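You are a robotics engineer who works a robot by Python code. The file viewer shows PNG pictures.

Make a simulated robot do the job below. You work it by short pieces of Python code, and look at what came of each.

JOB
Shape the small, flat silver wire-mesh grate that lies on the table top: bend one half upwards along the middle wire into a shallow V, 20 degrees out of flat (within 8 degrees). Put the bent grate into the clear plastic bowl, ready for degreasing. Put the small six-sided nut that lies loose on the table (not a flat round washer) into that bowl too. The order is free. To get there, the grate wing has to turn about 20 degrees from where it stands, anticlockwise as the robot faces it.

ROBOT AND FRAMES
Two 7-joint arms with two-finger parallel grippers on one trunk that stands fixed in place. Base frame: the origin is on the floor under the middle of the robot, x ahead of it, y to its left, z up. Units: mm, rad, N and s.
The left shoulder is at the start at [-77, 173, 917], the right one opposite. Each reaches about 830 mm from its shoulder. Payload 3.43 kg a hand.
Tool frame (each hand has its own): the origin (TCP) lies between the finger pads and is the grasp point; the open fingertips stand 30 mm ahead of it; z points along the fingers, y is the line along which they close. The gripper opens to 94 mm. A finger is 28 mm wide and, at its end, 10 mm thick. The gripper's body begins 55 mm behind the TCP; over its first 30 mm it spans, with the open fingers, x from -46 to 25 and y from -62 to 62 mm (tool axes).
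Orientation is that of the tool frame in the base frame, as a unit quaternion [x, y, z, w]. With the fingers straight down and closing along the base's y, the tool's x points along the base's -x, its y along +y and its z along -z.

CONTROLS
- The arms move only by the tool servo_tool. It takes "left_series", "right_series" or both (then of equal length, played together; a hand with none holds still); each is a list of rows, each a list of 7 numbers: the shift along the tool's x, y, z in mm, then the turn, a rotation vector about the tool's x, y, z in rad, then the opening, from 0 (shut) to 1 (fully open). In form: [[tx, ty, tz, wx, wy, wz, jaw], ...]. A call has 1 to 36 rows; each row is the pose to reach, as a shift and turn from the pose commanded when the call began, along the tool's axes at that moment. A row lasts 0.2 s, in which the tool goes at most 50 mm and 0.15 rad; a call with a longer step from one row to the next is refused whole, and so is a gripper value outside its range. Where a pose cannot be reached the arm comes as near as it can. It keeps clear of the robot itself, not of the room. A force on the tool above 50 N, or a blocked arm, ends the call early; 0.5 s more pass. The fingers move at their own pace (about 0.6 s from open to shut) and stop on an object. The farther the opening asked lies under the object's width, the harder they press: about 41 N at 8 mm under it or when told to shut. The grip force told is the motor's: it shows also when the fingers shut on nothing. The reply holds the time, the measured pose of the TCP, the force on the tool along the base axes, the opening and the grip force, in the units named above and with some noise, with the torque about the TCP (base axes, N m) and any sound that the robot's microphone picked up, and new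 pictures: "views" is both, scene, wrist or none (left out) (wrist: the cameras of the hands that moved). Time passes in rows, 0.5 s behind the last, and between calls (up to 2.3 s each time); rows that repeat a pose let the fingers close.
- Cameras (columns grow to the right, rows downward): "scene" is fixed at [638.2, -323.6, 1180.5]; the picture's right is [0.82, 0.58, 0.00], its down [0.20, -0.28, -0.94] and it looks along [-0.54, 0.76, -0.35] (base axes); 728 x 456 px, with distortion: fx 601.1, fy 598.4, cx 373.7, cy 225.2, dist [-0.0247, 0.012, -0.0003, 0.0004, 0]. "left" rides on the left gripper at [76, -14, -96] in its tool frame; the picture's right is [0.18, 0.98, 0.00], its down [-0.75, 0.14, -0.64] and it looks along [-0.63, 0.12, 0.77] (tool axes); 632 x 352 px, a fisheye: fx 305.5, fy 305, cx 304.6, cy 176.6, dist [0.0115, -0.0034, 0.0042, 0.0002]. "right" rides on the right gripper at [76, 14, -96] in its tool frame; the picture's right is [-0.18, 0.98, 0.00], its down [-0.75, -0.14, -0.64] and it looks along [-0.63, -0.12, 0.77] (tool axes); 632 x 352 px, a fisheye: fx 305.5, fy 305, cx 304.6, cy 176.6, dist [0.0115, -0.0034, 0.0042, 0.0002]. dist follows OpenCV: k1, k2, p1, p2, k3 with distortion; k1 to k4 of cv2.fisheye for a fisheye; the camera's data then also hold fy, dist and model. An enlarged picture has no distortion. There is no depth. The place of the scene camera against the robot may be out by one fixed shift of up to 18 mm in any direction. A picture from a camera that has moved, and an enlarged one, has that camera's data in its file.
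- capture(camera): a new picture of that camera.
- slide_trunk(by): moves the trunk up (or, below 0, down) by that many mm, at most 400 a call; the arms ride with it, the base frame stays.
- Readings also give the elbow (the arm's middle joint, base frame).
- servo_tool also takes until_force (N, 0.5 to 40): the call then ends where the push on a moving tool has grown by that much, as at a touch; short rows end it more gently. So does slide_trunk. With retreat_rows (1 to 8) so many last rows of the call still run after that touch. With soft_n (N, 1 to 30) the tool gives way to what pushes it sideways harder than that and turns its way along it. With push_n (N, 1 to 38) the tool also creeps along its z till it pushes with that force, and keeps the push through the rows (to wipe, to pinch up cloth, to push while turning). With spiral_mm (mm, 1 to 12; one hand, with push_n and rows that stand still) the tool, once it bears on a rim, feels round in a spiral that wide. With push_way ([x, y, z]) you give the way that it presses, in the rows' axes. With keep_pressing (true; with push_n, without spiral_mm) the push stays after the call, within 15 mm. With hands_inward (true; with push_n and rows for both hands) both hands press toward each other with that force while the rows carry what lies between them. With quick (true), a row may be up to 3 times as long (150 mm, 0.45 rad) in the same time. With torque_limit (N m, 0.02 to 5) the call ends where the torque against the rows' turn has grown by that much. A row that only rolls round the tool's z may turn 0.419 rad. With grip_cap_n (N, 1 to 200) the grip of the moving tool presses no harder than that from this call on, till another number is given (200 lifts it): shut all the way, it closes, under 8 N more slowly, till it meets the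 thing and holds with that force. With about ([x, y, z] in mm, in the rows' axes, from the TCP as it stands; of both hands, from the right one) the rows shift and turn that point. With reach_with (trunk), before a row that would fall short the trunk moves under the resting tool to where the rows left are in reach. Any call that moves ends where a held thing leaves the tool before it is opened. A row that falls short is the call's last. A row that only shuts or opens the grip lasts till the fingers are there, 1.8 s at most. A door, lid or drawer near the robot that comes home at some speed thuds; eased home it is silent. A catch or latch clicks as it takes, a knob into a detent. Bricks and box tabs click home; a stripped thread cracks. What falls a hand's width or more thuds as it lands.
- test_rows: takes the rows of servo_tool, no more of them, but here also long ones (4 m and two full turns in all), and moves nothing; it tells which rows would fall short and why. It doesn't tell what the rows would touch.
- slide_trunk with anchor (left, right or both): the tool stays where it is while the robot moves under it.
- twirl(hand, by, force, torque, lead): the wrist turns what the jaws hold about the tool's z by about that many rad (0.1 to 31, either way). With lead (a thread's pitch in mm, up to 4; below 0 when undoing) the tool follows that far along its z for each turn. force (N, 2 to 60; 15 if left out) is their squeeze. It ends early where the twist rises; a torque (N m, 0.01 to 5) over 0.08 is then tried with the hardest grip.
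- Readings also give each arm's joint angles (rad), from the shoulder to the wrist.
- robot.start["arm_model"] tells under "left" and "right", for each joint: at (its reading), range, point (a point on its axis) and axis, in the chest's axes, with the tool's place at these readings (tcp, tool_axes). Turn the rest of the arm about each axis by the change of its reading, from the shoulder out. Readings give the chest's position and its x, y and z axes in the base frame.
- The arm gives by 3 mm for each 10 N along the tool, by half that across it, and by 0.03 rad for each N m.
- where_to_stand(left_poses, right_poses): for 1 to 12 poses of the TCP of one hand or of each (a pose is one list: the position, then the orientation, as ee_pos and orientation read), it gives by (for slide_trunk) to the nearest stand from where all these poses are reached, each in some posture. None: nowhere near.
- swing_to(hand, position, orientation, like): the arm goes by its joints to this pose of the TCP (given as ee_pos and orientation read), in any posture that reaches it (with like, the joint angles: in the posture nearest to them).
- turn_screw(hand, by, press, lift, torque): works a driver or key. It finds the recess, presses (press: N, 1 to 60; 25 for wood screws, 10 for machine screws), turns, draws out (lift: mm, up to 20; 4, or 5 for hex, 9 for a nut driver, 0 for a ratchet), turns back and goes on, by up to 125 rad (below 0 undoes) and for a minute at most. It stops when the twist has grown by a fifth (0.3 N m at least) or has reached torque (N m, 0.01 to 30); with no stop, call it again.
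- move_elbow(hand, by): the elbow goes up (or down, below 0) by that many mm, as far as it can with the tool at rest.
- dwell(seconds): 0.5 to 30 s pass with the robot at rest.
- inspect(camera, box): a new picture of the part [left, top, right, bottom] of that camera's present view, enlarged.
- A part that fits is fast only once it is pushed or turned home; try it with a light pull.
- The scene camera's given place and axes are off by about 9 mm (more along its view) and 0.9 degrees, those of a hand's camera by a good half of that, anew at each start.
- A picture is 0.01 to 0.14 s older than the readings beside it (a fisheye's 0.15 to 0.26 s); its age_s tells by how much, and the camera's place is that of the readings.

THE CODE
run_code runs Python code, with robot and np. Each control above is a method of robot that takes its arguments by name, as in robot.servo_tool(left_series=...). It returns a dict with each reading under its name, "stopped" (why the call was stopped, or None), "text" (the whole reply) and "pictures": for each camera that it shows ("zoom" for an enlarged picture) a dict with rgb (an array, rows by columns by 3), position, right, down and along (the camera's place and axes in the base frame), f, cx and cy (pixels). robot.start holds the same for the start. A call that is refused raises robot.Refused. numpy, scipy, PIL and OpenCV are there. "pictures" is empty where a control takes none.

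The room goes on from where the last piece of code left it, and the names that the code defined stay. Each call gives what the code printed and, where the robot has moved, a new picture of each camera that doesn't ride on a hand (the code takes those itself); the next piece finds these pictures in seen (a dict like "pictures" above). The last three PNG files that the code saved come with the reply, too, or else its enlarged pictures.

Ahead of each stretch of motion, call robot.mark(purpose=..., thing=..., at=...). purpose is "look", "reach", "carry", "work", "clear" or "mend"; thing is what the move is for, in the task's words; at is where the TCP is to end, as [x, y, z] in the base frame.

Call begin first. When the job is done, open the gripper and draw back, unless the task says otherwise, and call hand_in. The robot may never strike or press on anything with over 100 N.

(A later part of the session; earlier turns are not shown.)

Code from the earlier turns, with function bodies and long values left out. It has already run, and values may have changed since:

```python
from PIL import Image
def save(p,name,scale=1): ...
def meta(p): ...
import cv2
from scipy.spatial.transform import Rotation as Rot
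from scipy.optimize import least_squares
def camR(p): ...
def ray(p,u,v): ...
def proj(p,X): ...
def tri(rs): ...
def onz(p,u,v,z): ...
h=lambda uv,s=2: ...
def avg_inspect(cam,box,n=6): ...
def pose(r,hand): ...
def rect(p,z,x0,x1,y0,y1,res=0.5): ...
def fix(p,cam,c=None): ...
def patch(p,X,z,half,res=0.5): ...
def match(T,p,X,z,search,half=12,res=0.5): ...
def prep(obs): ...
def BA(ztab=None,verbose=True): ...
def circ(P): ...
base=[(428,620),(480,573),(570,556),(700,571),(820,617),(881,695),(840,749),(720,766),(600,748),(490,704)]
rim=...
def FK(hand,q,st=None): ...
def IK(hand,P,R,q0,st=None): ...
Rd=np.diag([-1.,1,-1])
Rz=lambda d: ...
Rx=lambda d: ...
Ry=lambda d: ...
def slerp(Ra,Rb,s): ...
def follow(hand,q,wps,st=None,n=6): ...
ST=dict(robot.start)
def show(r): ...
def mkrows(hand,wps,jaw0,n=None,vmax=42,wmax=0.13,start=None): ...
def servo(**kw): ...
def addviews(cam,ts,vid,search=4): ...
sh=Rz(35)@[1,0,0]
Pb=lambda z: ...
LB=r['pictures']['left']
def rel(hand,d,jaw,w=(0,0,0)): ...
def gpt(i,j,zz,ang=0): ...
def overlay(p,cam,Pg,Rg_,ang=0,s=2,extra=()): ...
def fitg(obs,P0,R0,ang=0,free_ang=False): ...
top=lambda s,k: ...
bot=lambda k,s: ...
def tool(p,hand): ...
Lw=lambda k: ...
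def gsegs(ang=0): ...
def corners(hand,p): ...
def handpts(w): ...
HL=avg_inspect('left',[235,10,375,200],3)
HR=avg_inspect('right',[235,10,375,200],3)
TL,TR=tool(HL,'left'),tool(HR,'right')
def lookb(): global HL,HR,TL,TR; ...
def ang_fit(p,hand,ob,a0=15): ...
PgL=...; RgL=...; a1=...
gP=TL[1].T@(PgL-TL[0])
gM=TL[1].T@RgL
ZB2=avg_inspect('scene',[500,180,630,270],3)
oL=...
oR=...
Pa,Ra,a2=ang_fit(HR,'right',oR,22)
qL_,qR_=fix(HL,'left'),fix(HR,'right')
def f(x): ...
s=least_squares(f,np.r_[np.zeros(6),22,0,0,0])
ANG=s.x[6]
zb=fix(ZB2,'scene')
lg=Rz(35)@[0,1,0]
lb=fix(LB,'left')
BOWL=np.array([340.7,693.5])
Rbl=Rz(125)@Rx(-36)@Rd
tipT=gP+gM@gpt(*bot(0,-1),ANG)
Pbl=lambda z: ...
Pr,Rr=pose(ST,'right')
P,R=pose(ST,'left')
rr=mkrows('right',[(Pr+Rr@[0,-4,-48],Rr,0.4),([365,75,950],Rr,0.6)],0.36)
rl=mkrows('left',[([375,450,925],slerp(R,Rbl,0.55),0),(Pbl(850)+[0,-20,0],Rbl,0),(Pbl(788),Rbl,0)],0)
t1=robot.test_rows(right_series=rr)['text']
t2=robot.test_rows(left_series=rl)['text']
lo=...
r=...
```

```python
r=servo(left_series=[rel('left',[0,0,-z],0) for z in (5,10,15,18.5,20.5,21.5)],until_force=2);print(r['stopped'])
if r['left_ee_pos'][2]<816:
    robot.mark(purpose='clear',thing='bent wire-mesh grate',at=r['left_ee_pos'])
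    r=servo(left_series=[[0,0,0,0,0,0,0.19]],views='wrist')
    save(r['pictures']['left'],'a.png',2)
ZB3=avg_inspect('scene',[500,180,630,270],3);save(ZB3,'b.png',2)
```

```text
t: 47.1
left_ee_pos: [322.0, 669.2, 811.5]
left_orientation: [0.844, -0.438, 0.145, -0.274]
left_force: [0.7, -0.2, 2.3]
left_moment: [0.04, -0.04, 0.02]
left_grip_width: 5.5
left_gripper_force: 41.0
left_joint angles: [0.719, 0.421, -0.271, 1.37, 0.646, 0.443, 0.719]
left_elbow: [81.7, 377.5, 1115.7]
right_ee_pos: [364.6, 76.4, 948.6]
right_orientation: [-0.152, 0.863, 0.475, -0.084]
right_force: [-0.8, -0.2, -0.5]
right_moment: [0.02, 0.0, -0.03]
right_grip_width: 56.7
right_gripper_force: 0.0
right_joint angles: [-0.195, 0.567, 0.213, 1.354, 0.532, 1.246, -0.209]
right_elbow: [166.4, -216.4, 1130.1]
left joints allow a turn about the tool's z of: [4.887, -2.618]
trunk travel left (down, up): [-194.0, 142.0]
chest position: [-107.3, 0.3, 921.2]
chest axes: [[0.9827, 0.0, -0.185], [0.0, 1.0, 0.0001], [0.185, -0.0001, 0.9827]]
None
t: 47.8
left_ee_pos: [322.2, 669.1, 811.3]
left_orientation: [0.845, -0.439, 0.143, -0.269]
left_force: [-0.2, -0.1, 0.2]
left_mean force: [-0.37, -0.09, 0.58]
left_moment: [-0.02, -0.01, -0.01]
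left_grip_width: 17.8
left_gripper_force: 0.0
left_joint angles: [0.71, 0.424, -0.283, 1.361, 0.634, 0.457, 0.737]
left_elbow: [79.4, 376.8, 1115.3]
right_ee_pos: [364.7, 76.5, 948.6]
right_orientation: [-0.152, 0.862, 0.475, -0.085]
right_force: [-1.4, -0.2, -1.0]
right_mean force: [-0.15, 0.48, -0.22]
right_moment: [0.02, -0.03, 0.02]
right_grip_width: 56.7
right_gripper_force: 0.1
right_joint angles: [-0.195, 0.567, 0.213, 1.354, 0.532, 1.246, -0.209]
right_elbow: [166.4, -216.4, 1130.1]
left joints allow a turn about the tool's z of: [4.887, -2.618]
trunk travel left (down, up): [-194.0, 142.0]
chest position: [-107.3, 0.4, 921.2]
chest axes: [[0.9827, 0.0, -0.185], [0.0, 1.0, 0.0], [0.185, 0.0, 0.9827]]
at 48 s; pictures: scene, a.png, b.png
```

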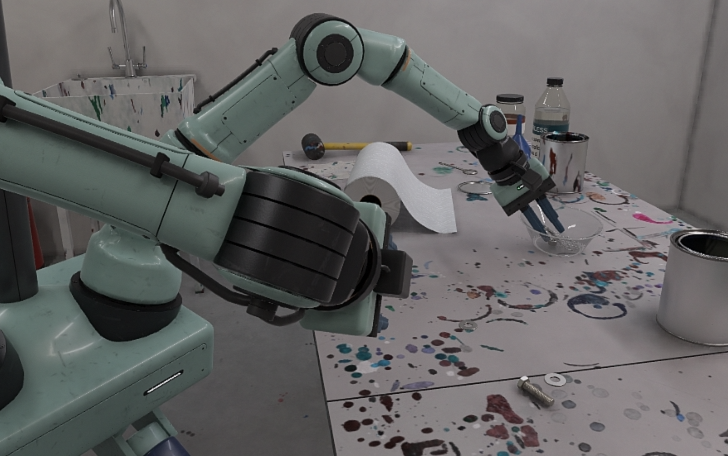

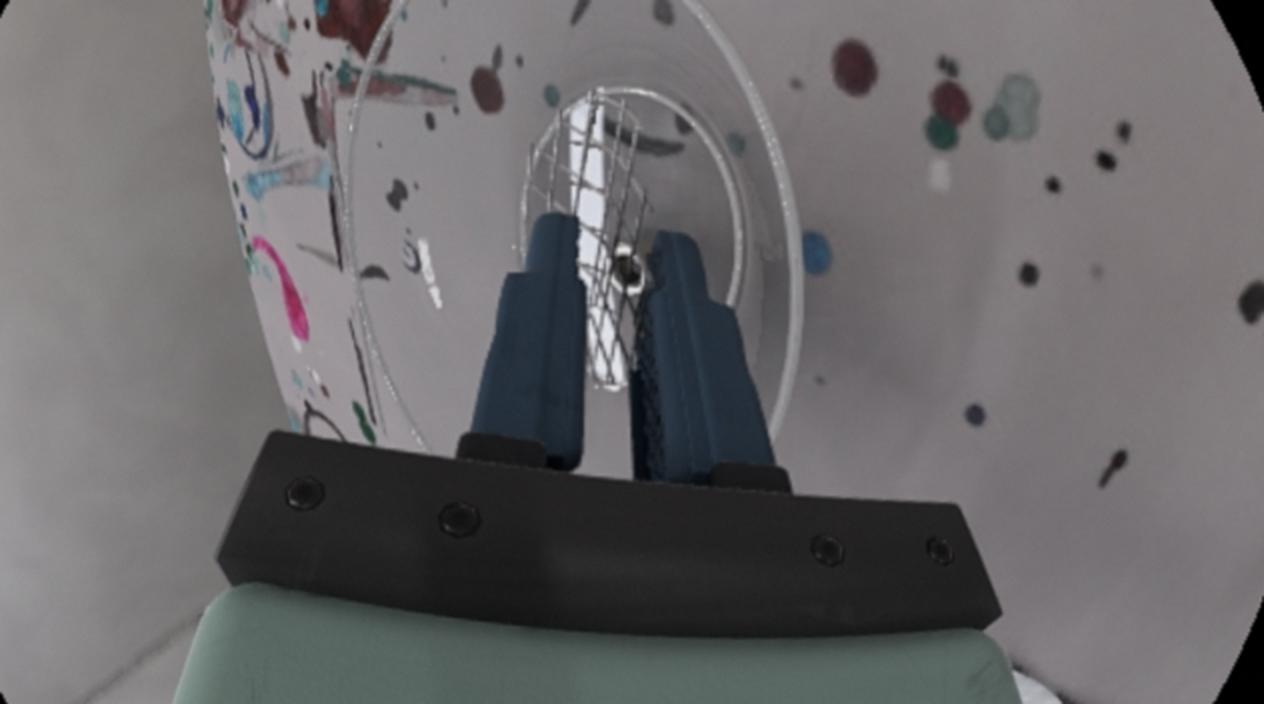

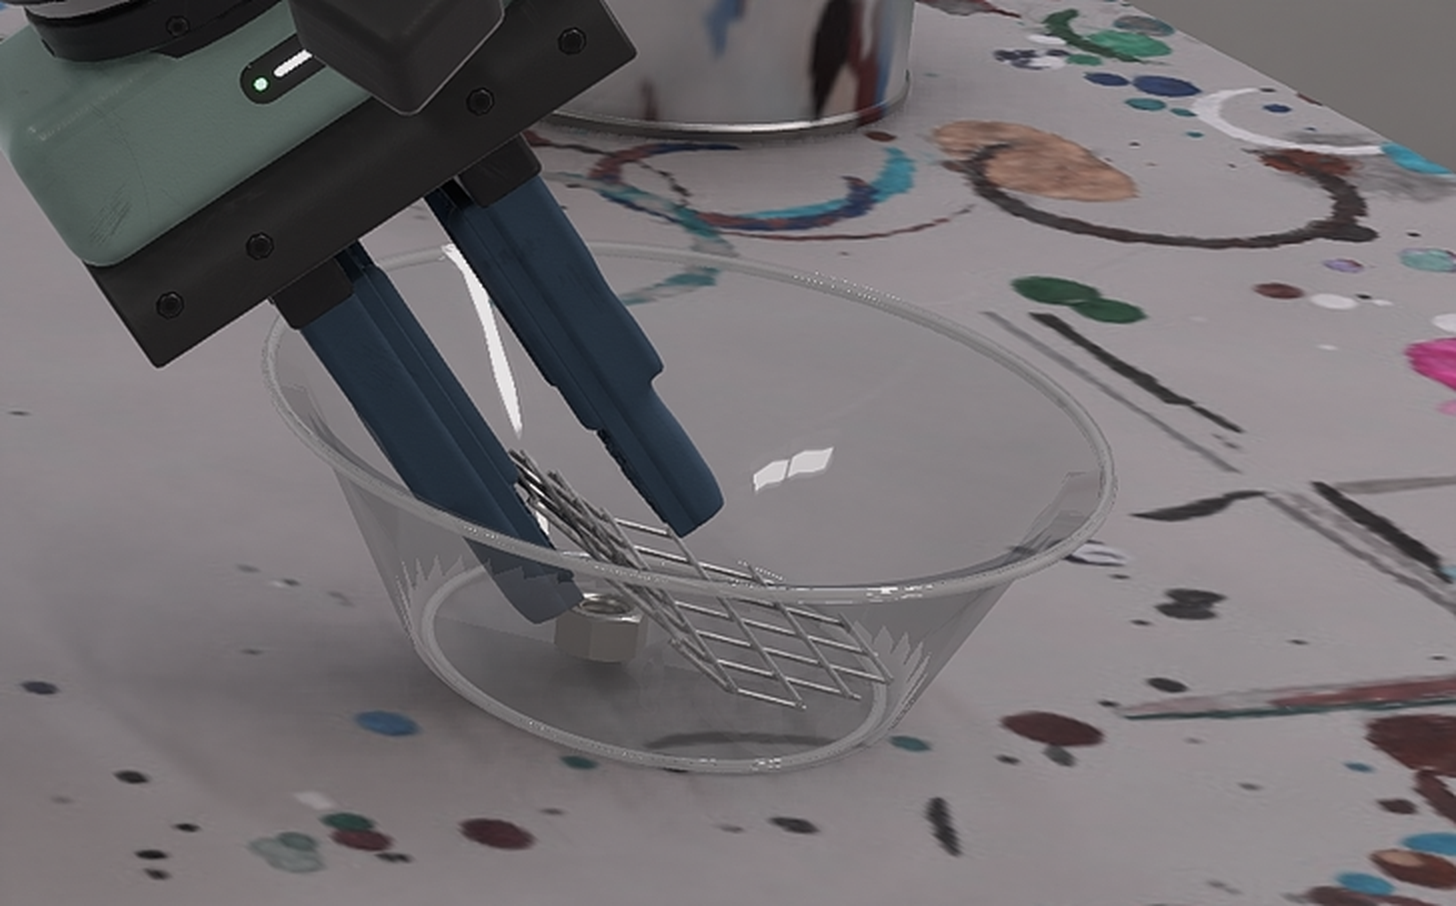

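```python
P,R=pose(ST,'left')
rows=[[0,y,-z,0,0,0,j] for y,z,j in ((0,4,.19),(0,10,.19),(0,17,.19),(0,25,.19),(0,35,.19),(-1,50,.19),(-5,72,.19),(-13,98,.3),(-21,120,.5),(-25,132,.6))]
print(robot.test_rows(left_series=rows)['text'])
robot.mark(purpose='clear',thing='bent wire-mesh grate',at=(P+R@rows[-1][:3]).tolist())
r=servo(left_series=rows,views='wrist')
LF=r['pictures']['left'];u,v=proj(fix(LF,'left'),np.r_[BOWL,775])[0];print(u,v)
EL=avg_inspect('left',[int(u-65),max(0,int(v-65)),int(u+65),int(v+65)],4);save(EL,'a.png',2)
ES=avg_inspect('scene',[510,190,615,265],4);save(ES,'b.png',2)
```

```text
every row is in reach
t: 50.5
left_ee_pos: [274.6, 638.3, 933.9]
left_orientation: [0.844, -0.439, 0.143, -0.272]
left_force: [-0.6, 0.5, -0.1]
left_moment: [-0.02, 0.0, -0.01]
left_grip_width: 56.5
left_gripper_force: 0.1
left_joint angles: [0.592, 0.101, -0.384, 1.492, 0.401, 0.613, 0.916]
left_elbow: [22.1, 325.5, 1185.4]
right_ee_pos: [364.7, 76.5, 948.6]
right_orientation: [-0.152, 0.862, 0.475, -0.085]
right_force: [-0.2, 0.3, 0.6]
right_moment: [0.0, -0.04, 0.01]
right_grip_width: 56.7
right_gripper_force: 0.1
right_joint angles: [-0.195, 0.567, 0.213, 1.354, 0.532, 1.246, -0.209]
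right_elbow: [166.4, -216.4, 1130.1]
left joints allow a turn about the tool's z of: [4.014, -2.094]
trunk travel left (down, up): [-194.0, 142.0]
chest position: [-107.2, 0.4, 921.2]
chest axes: [[0.9827, 0.0, -0.1851], [0.0, 1.0, 0.0], [0.1851, 0.0, 0.9827]]
324.3529766998122 66.21487759338459
at 51 s; pictures: scene, a.png, b.png
```

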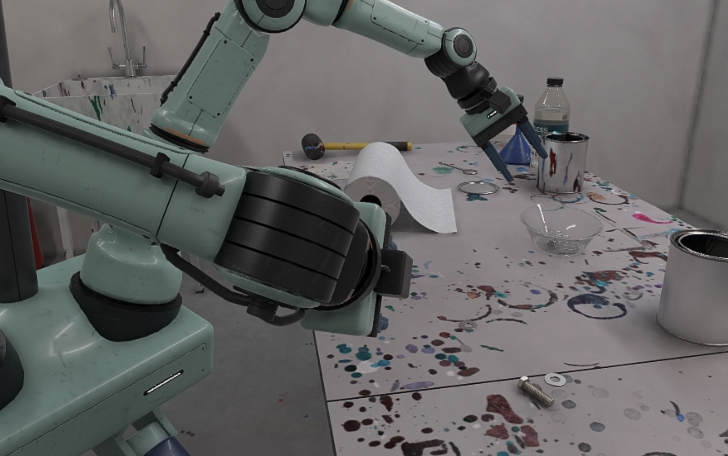

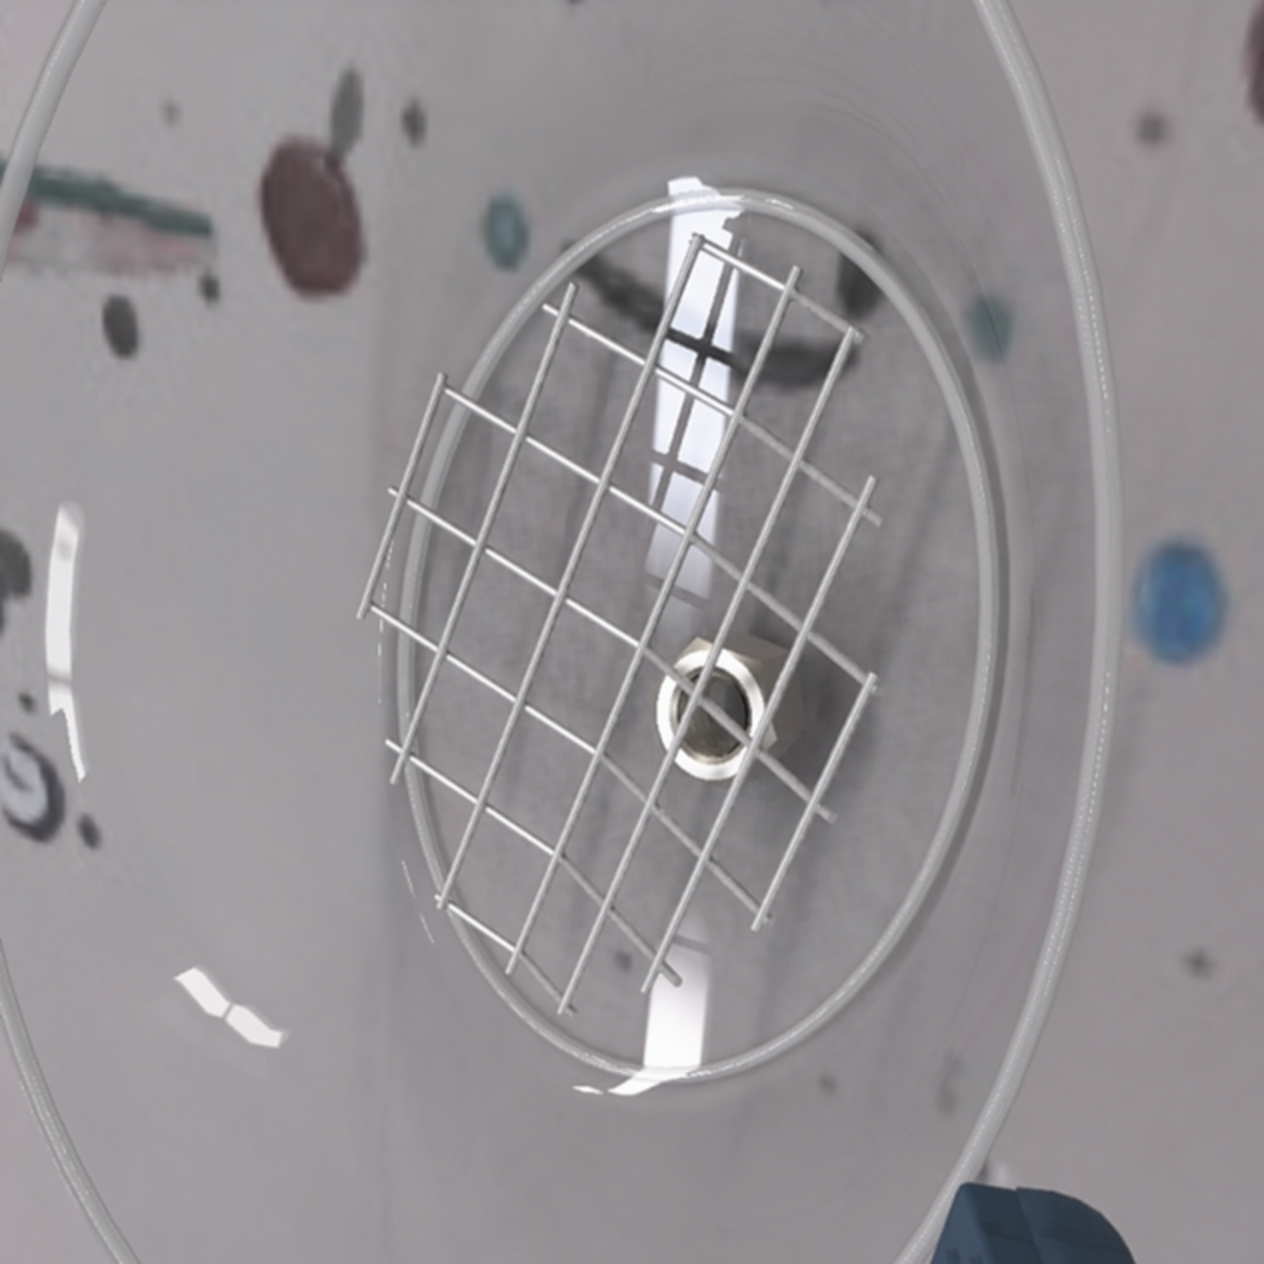

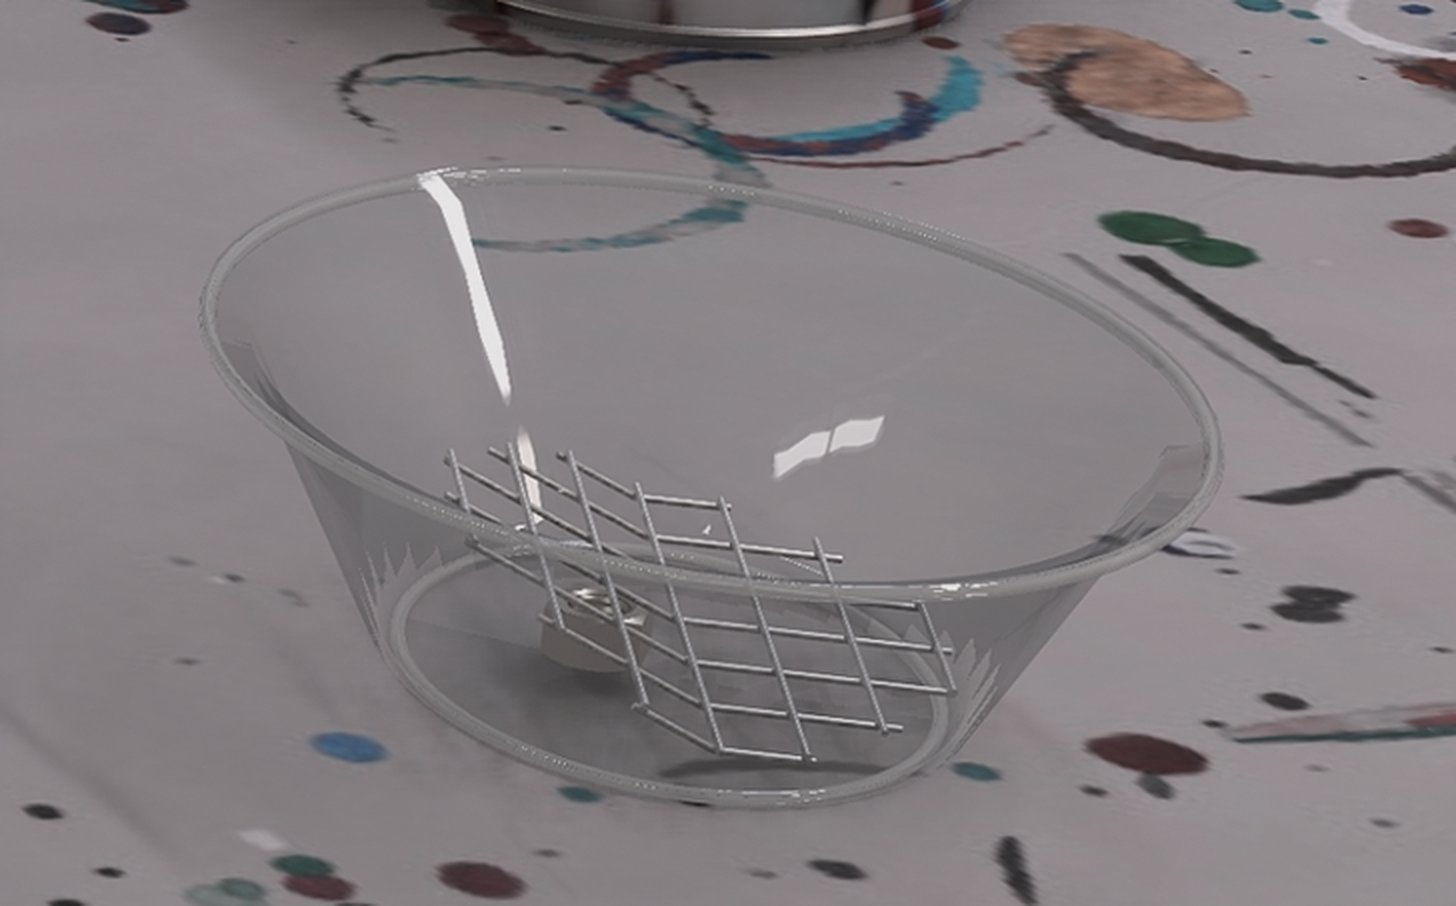

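```python
qL_,qS_=fix(EL,'left'),fix(ES,'scene')
oL=[(top(-1,0),(797,269)),(top(1,0),(510,972)),(top(-1,-1),(697,236)),(top(1,-1),(440,908)),(top(-1,-2),(573,285)),(top(1,-2),(394,781)),(top(-1,-3),(443,375)),(top(1,-3),(361,616)),(top(-1,1),(853,329)),(top(1,1),(561,1013)),(top(-1,2),(873,478)),(top(1,2),(644,991)),(top(-1,3),(873,676)),(top(1,3),(755,928)),(bot(0,1),(834,819)),(bot(0,-1),(389,490))]
oS=[(top(-1,0),(720,751)),(top(1,0),(637,484)),(top(-1,-1),(810,759)),(top(1,-1),(722,499)),(top(-1,-2),(887,731)),(top(1,-2),(817,539)),(top(-1,-3),(953,691)),(top(-1,1),(644,707)),(top(1,1),(568,452)),(top(1,2),(510,444)),(top(1,3),(450,452))]
P0_,R0_=np.r_[BOWL,772],Rz(125)
def f(x):
    R=R0_@Rot.from_rotvec(x[3:6]).as_matrix()
    return np.concatenate([proj(qL_,P0_+x[:3]+R@gpt(*m,x[6]))[0]-h(uv) for m,uv in oL]+[proj(qS_,P0_+x[:3]+x[7:]+R@gpt(*m,x[6]))[0]-h(uv) for m,uv in oS])
s=least_squares(f,np.r_[np.zeros(6),20,0,0,0]);print('centre',P0_+s.x[:3],'angle',s.x[6],'rms',np.sqrt(np.mean(s.fun**2)))
Rf=R0_@Rot.from_rotvec(s.x[3:6]).as_matrix();zs=[(P0_+s.x[:3]+Rf@e)[2] for sg in gsegs(s.x[6]) for e in sg];print('z range',min(zs),max(zs))
save(robot.capture(camera='scene')['pictures']['scene'],'a.png',2)
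```

```text
centre [343.25  687.74  772.943] angle 23.98780368367882 rms 0.5702600027177862
z range 766.4196565727924 793.5983745386663
at 51 s; pictures: a.png
```

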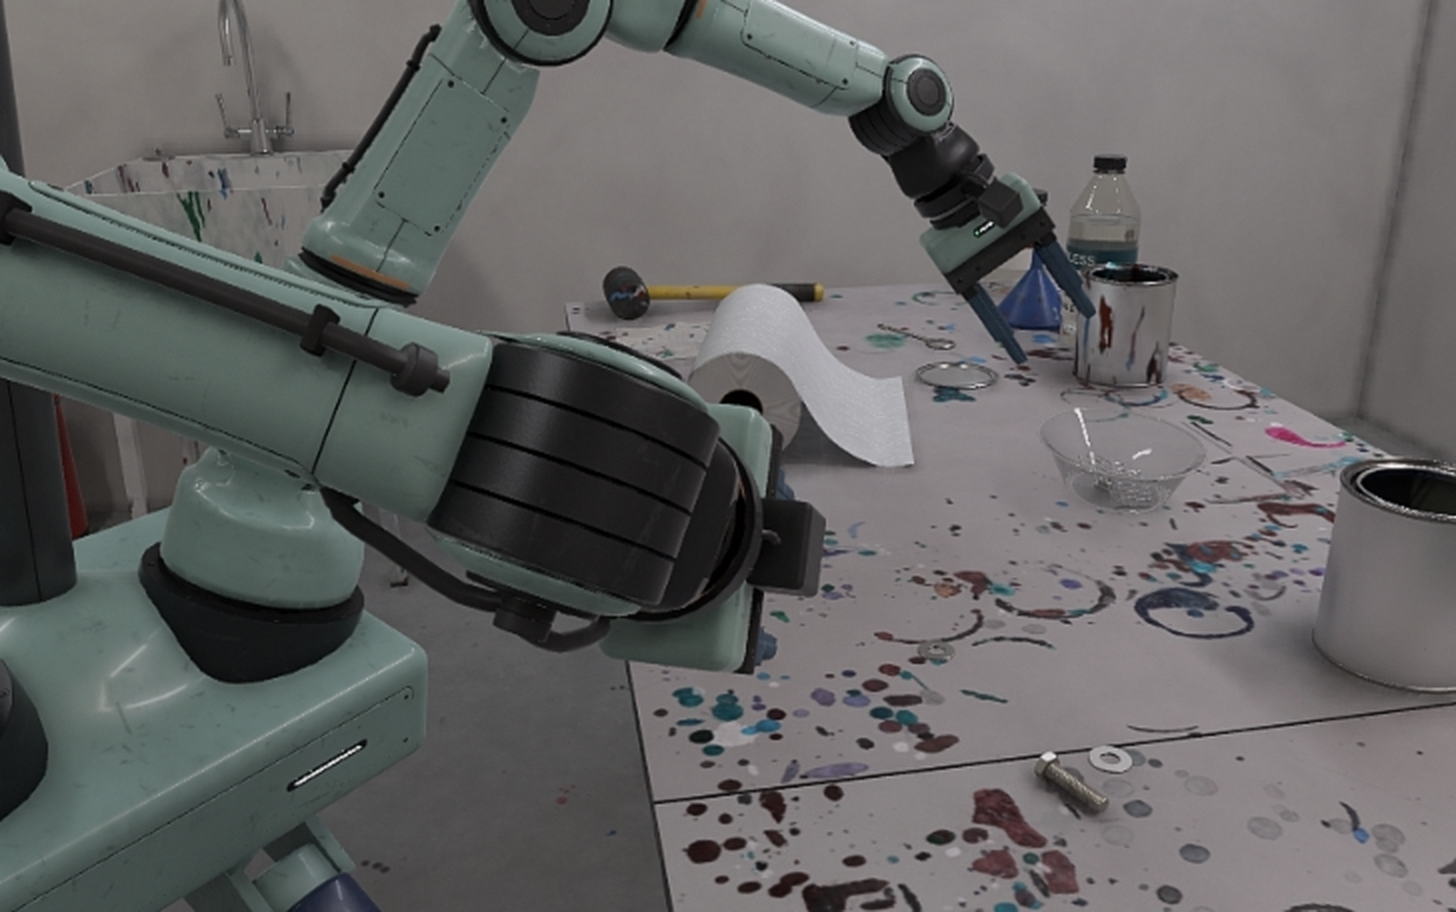

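Request:
hand_in()

```text
Handed in.
```

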